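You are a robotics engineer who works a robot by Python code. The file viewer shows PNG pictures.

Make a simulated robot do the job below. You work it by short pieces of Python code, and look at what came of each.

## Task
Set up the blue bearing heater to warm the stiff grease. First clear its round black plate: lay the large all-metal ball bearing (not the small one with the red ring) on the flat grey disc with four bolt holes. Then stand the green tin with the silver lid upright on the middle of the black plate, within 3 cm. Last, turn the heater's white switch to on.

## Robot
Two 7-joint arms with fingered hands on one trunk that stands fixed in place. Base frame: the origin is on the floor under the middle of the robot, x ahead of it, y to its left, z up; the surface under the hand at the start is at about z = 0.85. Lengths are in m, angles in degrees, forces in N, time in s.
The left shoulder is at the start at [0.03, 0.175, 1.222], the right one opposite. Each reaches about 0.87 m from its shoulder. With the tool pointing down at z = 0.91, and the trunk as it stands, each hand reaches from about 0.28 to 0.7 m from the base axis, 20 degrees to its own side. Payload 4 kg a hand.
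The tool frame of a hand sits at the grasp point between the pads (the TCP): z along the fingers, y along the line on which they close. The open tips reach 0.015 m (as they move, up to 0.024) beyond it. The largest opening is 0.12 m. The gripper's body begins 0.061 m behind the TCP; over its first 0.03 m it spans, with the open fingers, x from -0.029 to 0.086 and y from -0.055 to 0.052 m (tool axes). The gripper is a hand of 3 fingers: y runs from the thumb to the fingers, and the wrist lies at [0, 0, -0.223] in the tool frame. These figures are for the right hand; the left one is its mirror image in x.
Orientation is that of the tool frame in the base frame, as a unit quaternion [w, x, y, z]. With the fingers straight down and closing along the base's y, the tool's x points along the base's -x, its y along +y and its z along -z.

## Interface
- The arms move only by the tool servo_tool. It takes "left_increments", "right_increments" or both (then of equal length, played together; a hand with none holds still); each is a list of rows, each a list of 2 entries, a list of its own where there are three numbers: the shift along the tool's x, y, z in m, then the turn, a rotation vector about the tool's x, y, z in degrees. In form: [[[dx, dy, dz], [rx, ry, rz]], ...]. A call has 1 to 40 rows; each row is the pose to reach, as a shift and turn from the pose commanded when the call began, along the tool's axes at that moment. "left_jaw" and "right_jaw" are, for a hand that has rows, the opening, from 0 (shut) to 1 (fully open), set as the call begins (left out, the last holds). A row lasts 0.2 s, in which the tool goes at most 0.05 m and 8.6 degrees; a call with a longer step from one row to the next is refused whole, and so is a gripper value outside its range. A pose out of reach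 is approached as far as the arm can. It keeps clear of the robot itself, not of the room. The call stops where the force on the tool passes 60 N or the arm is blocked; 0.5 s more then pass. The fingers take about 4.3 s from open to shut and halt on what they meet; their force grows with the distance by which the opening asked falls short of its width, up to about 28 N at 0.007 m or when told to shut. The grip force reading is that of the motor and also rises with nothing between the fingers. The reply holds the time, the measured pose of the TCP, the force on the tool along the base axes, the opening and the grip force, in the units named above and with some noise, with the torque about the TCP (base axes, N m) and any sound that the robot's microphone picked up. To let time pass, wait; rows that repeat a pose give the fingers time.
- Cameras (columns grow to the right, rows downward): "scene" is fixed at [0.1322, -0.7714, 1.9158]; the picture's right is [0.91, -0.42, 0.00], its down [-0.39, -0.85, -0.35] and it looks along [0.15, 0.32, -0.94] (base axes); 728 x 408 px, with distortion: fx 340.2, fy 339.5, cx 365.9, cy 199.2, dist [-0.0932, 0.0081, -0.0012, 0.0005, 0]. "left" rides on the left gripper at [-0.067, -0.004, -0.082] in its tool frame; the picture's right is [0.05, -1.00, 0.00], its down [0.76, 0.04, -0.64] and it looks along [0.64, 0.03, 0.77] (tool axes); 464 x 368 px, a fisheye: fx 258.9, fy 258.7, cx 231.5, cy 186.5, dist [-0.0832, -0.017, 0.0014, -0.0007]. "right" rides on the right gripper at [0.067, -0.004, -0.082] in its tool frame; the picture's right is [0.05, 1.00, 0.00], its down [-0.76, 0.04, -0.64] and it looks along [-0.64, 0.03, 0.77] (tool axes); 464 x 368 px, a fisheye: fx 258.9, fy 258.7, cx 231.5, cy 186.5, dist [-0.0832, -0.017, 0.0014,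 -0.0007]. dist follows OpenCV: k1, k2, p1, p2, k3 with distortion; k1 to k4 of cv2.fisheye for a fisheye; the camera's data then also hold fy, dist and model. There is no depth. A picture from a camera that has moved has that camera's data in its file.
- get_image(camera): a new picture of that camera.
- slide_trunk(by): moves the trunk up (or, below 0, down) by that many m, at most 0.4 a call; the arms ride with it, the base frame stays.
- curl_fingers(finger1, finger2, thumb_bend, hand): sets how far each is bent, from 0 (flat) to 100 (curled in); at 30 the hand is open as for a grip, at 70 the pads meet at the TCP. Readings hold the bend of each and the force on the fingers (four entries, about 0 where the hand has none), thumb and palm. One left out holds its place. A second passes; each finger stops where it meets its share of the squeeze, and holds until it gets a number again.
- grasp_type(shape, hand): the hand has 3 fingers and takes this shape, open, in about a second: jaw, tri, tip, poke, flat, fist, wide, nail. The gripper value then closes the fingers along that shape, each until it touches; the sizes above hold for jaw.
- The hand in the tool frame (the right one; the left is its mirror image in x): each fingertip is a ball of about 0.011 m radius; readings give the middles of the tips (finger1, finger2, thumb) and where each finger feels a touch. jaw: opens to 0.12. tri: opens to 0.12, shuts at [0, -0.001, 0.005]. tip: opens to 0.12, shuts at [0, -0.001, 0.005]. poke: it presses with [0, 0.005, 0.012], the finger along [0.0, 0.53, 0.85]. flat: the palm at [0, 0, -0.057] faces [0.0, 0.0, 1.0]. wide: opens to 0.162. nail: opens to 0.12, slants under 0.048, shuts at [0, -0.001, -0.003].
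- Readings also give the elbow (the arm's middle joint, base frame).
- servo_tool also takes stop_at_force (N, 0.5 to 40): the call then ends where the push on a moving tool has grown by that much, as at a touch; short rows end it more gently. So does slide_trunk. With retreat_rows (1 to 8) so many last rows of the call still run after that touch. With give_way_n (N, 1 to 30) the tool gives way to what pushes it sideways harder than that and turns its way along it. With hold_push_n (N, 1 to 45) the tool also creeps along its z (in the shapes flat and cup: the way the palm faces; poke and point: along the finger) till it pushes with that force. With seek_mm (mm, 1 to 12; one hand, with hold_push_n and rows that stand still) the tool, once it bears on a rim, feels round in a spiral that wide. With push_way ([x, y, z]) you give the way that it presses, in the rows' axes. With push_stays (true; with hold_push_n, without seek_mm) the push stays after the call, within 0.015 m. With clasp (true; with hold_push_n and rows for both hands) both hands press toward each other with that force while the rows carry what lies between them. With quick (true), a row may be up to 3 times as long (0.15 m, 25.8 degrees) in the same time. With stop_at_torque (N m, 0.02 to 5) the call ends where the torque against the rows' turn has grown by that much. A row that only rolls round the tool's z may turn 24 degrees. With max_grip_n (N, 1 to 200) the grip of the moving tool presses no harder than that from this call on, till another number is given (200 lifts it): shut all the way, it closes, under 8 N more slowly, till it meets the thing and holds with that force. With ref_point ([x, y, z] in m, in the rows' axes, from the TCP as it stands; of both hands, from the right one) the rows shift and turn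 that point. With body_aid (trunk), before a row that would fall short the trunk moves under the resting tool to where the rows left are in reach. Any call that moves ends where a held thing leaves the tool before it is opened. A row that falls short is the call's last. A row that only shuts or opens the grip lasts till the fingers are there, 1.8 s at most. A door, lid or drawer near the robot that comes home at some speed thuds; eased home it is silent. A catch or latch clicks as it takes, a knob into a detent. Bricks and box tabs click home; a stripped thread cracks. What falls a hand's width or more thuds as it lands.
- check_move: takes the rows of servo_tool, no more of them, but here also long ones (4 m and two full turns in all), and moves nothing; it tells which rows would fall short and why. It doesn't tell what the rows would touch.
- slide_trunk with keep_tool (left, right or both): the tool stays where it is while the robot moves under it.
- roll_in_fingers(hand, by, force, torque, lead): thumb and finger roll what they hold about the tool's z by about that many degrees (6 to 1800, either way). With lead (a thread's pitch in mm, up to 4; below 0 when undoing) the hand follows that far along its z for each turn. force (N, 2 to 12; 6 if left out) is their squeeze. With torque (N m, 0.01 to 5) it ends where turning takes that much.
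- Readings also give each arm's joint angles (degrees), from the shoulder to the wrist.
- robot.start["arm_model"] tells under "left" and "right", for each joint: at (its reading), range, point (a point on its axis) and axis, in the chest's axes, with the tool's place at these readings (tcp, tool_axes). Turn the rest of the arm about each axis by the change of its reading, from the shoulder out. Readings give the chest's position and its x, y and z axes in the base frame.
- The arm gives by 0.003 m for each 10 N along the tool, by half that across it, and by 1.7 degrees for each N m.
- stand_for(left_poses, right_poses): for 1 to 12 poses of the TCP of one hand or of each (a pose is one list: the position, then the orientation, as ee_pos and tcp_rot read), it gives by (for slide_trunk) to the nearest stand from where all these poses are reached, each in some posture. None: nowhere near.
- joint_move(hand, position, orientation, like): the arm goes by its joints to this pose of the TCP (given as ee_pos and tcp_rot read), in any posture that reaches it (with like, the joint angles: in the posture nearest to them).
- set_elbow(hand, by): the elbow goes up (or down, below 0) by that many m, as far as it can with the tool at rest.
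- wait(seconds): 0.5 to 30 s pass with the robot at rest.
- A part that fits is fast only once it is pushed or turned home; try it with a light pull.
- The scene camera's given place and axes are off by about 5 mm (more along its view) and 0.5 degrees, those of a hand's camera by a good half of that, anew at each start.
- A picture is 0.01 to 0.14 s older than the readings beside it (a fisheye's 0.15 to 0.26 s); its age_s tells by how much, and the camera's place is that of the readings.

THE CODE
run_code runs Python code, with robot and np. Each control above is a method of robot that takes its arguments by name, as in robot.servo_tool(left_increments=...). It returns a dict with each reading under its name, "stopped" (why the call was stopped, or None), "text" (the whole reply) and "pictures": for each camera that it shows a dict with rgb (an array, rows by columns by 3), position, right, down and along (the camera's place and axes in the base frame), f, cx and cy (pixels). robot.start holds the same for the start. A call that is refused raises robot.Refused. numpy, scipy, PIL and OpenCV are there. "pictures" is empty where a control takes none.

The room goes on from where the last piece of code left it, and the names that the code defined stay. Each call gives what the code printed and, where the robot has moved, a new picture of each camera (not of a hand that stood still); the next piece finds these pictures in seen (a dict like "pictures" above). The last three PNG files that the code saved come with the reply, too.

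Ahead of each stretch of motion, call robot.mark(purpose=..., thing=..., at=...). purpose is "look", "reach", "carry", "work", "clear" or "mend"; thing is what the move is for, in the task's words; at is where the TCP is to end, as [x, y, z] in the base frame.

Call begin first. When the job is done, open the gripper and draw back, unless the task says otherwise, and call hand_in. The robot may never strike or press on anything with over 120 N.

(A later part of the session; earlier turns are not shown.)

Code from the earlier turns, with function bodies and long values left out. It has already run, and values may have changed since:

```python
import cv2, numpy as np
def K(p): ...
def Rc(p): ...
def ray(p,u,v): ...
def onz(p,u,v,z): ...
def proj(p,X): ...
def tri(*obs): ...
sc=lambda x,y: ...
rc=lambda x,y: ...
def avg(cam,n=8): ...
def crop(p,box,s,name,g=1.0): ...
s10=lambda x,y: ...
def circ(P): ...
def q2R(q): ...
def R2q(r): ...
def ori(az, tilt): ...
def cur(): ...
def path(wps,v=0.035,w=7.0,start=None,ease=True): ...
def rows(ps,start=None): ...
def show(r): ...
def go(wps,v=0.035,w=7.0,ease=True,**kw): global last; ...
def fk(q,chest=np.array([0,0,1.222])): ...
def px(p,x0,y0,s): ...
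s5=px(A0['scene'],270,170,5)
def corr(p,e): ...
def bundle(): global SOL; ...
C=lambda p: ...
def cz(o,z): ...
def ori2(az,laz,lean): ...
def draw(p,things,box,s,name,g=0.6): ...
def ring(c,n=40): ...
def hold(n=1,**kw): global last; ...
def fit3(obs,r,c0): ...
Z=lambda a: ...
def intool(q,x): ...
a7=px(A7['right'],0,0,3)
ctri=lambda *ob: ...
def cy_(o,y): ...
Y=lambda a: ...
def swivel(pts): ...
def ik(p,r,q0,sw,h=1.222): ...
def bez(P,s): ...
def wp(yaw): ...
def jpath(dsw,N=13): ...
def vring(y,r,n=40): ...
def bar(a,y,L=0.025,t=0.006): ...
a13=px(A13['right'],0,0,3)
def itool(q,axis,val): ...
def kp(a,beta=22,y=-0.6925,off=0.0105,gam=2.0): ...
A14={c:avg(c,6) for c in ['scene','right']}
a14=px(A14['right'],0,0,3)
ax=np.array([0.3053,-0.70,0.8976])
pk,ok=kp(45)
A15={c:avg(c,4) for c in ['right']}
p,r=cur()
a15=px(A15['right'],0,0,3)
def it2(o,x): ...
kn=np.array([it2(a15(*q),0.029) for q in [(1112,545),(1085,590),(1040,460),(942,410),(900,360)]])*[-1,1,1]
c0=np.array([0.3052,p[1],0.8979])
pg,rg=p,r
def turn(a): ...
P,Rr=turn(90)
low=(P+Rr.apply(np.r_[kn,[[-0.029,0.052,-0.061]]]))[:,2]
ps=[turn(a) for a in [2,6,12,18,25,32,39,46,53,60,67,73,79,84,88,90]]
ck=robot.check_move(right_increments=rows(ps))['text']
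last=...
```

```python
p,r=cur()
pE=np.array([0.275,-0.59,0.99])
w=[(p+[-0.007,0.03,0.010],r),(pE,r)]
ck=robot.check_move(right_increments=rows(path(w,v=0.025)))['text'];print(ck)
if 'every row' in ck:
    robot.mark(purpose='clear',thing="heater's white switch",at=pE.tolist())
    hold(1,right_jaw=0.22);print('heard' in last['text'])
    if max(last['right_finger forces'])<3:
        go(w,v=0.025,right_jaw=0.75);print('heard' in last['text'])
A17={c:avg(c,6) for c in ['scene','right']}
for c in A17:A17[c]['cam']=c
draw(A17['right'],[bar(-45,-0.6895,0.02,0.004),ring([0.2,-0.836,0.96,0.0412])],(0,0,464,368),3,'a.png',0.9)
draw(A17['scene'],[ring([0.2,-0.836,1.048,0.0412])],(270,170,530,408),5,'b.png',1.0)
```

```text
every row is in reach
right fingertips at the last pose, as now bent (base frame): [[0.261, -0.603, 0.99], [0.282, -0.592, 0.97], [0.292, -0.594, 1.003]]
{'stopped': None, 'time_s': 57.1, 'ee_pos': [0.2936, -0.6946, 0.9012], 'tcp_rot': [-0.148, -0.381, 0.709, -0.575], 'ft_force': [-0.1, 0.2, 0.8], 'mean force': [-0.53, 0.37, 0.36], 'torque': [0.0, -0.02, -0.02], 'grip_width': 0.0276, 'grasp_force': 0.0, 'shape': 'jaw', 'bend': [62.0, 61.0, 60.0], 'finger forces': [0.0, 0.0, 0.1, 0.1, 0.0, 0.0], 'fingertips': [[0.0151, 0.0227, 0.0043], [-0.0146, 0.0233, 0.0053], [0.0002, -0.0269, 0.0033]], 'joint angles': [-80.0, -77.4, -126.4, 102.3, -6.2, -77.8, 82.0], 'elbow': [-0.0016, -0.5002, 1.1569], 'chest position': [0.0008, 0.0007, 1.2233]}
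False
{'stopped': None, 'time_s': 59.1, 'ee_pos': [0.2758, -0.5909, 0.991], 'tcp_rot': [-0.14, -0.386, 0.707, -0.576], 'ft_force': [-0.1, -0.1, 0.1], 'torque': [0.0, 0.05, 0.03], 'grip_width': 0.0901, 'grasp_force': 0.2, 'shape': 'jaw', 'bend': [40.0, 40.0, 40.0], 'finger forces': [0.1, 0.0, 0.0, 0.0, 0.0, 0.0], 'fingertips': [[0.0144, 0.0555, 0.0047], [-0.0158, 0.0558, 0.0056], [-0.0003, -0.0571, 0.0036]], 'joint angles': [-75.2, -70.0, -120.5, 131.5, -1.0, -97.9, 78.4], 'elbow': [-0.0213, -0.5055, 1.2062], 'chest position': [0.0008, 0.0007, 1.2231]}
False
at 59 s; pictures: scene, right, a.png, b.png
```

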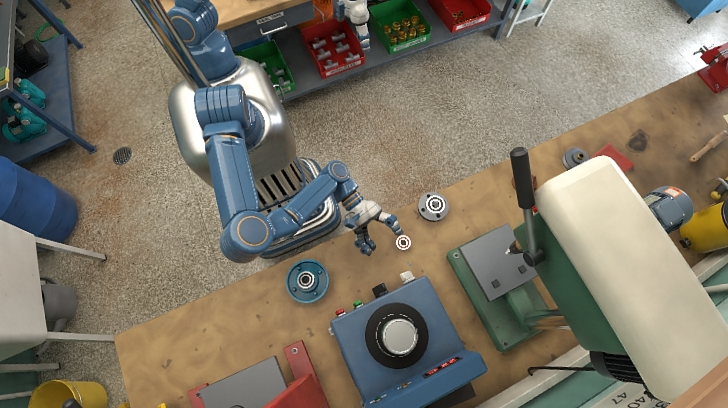

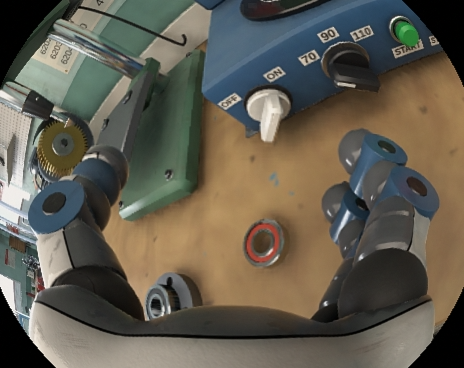

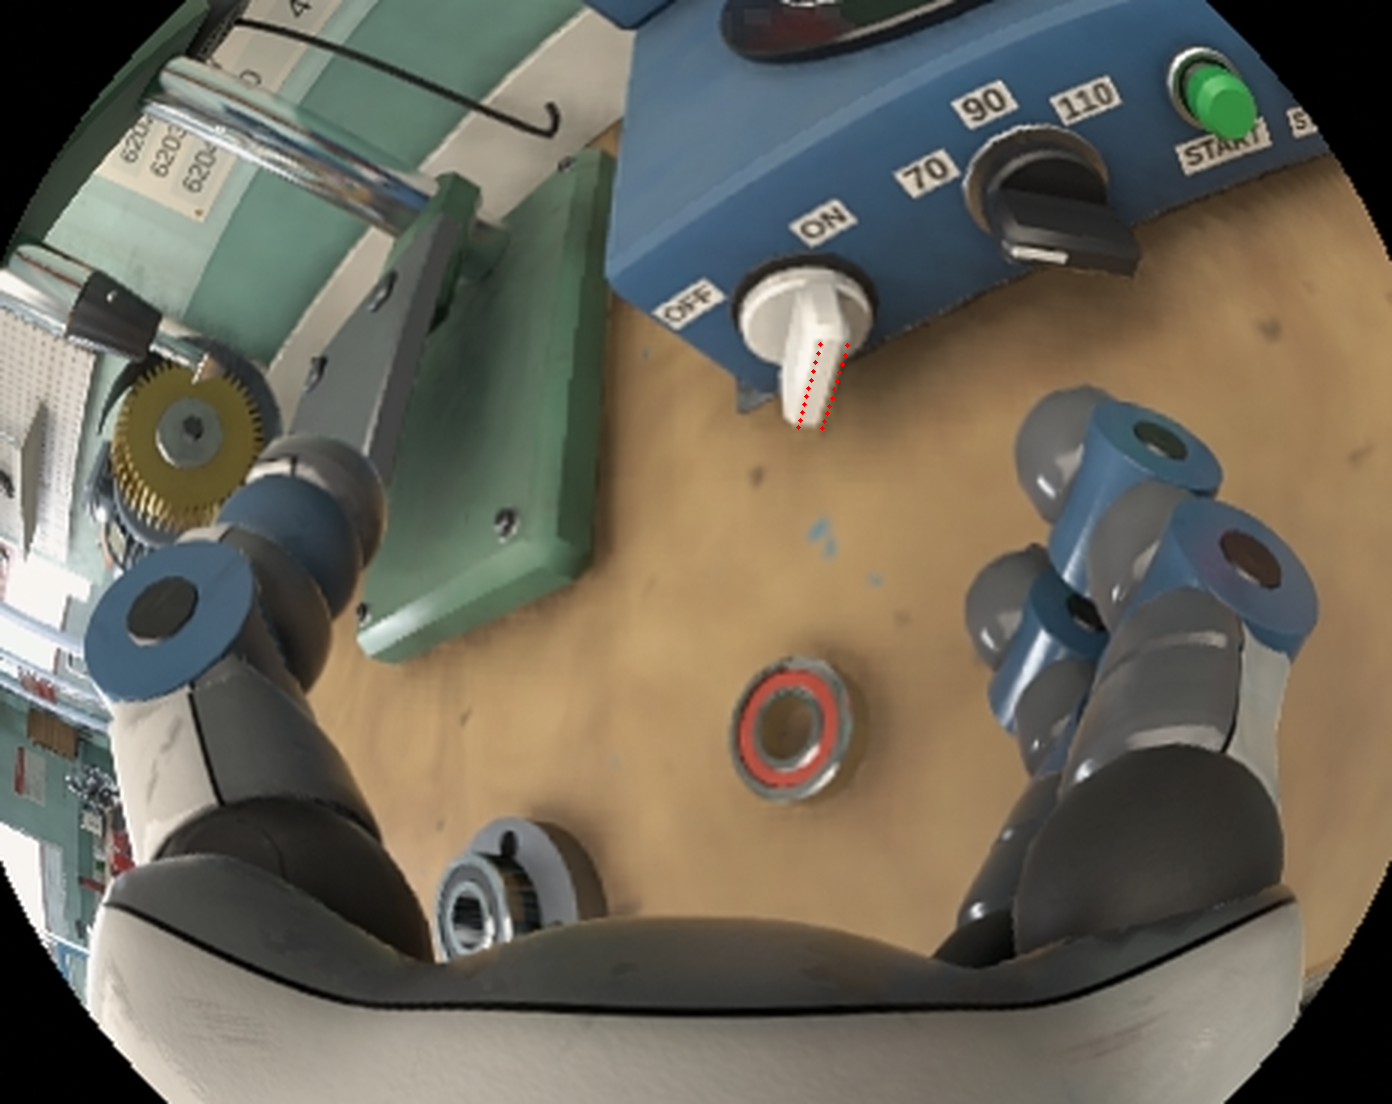

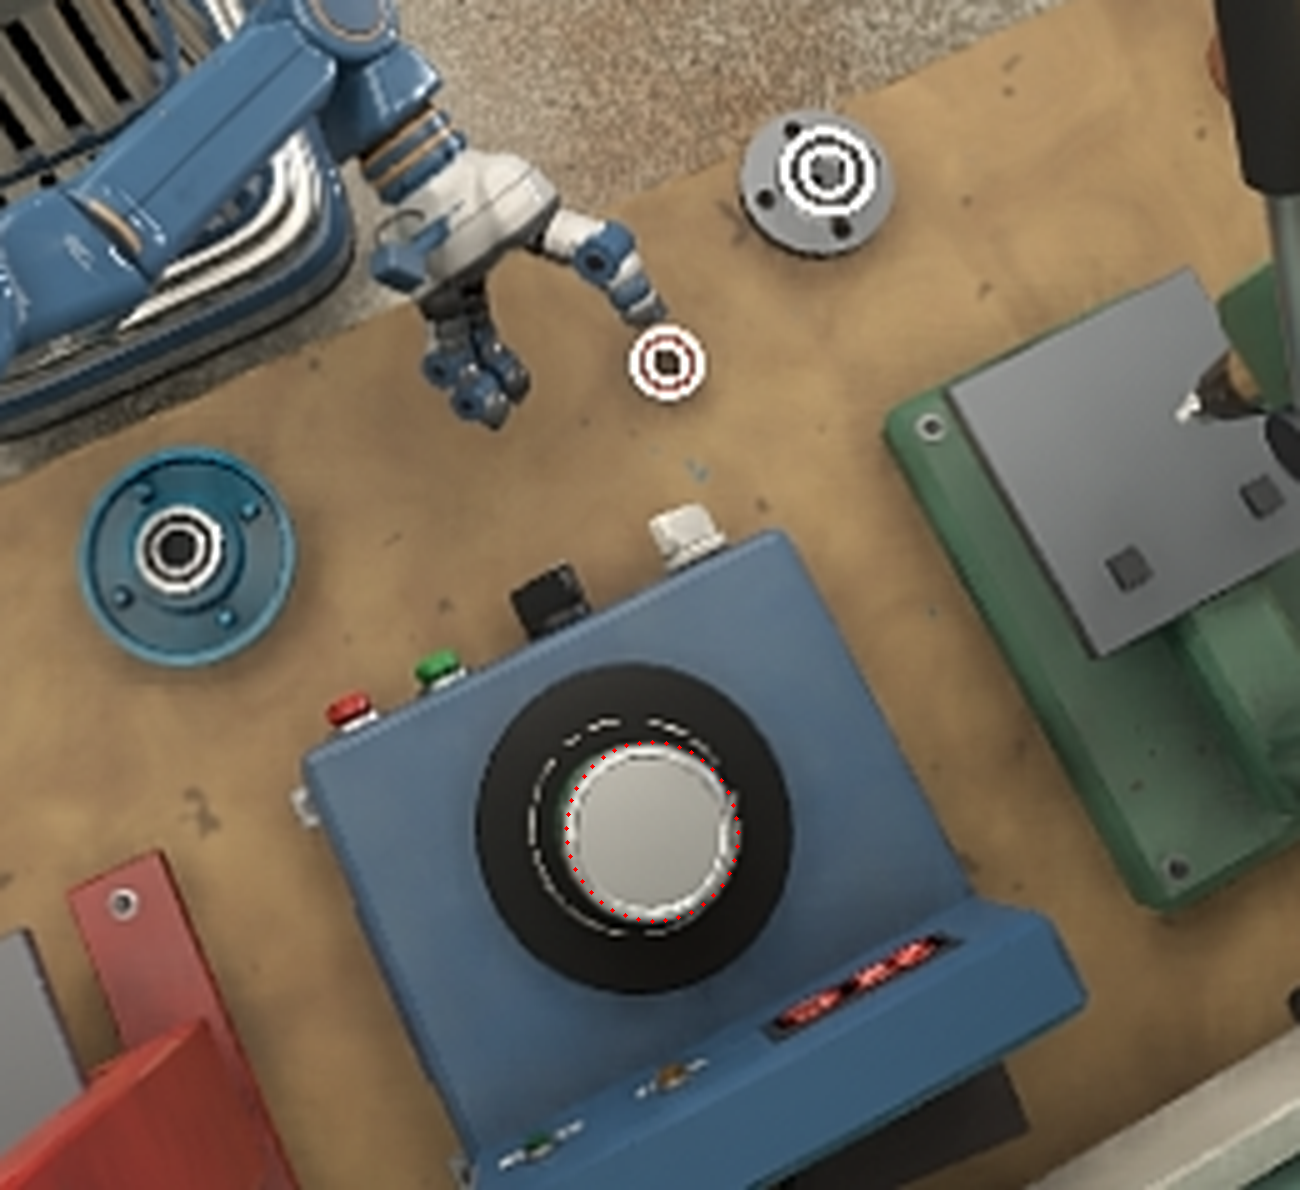

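Request:
hand_in()

```text
Handed in.
```

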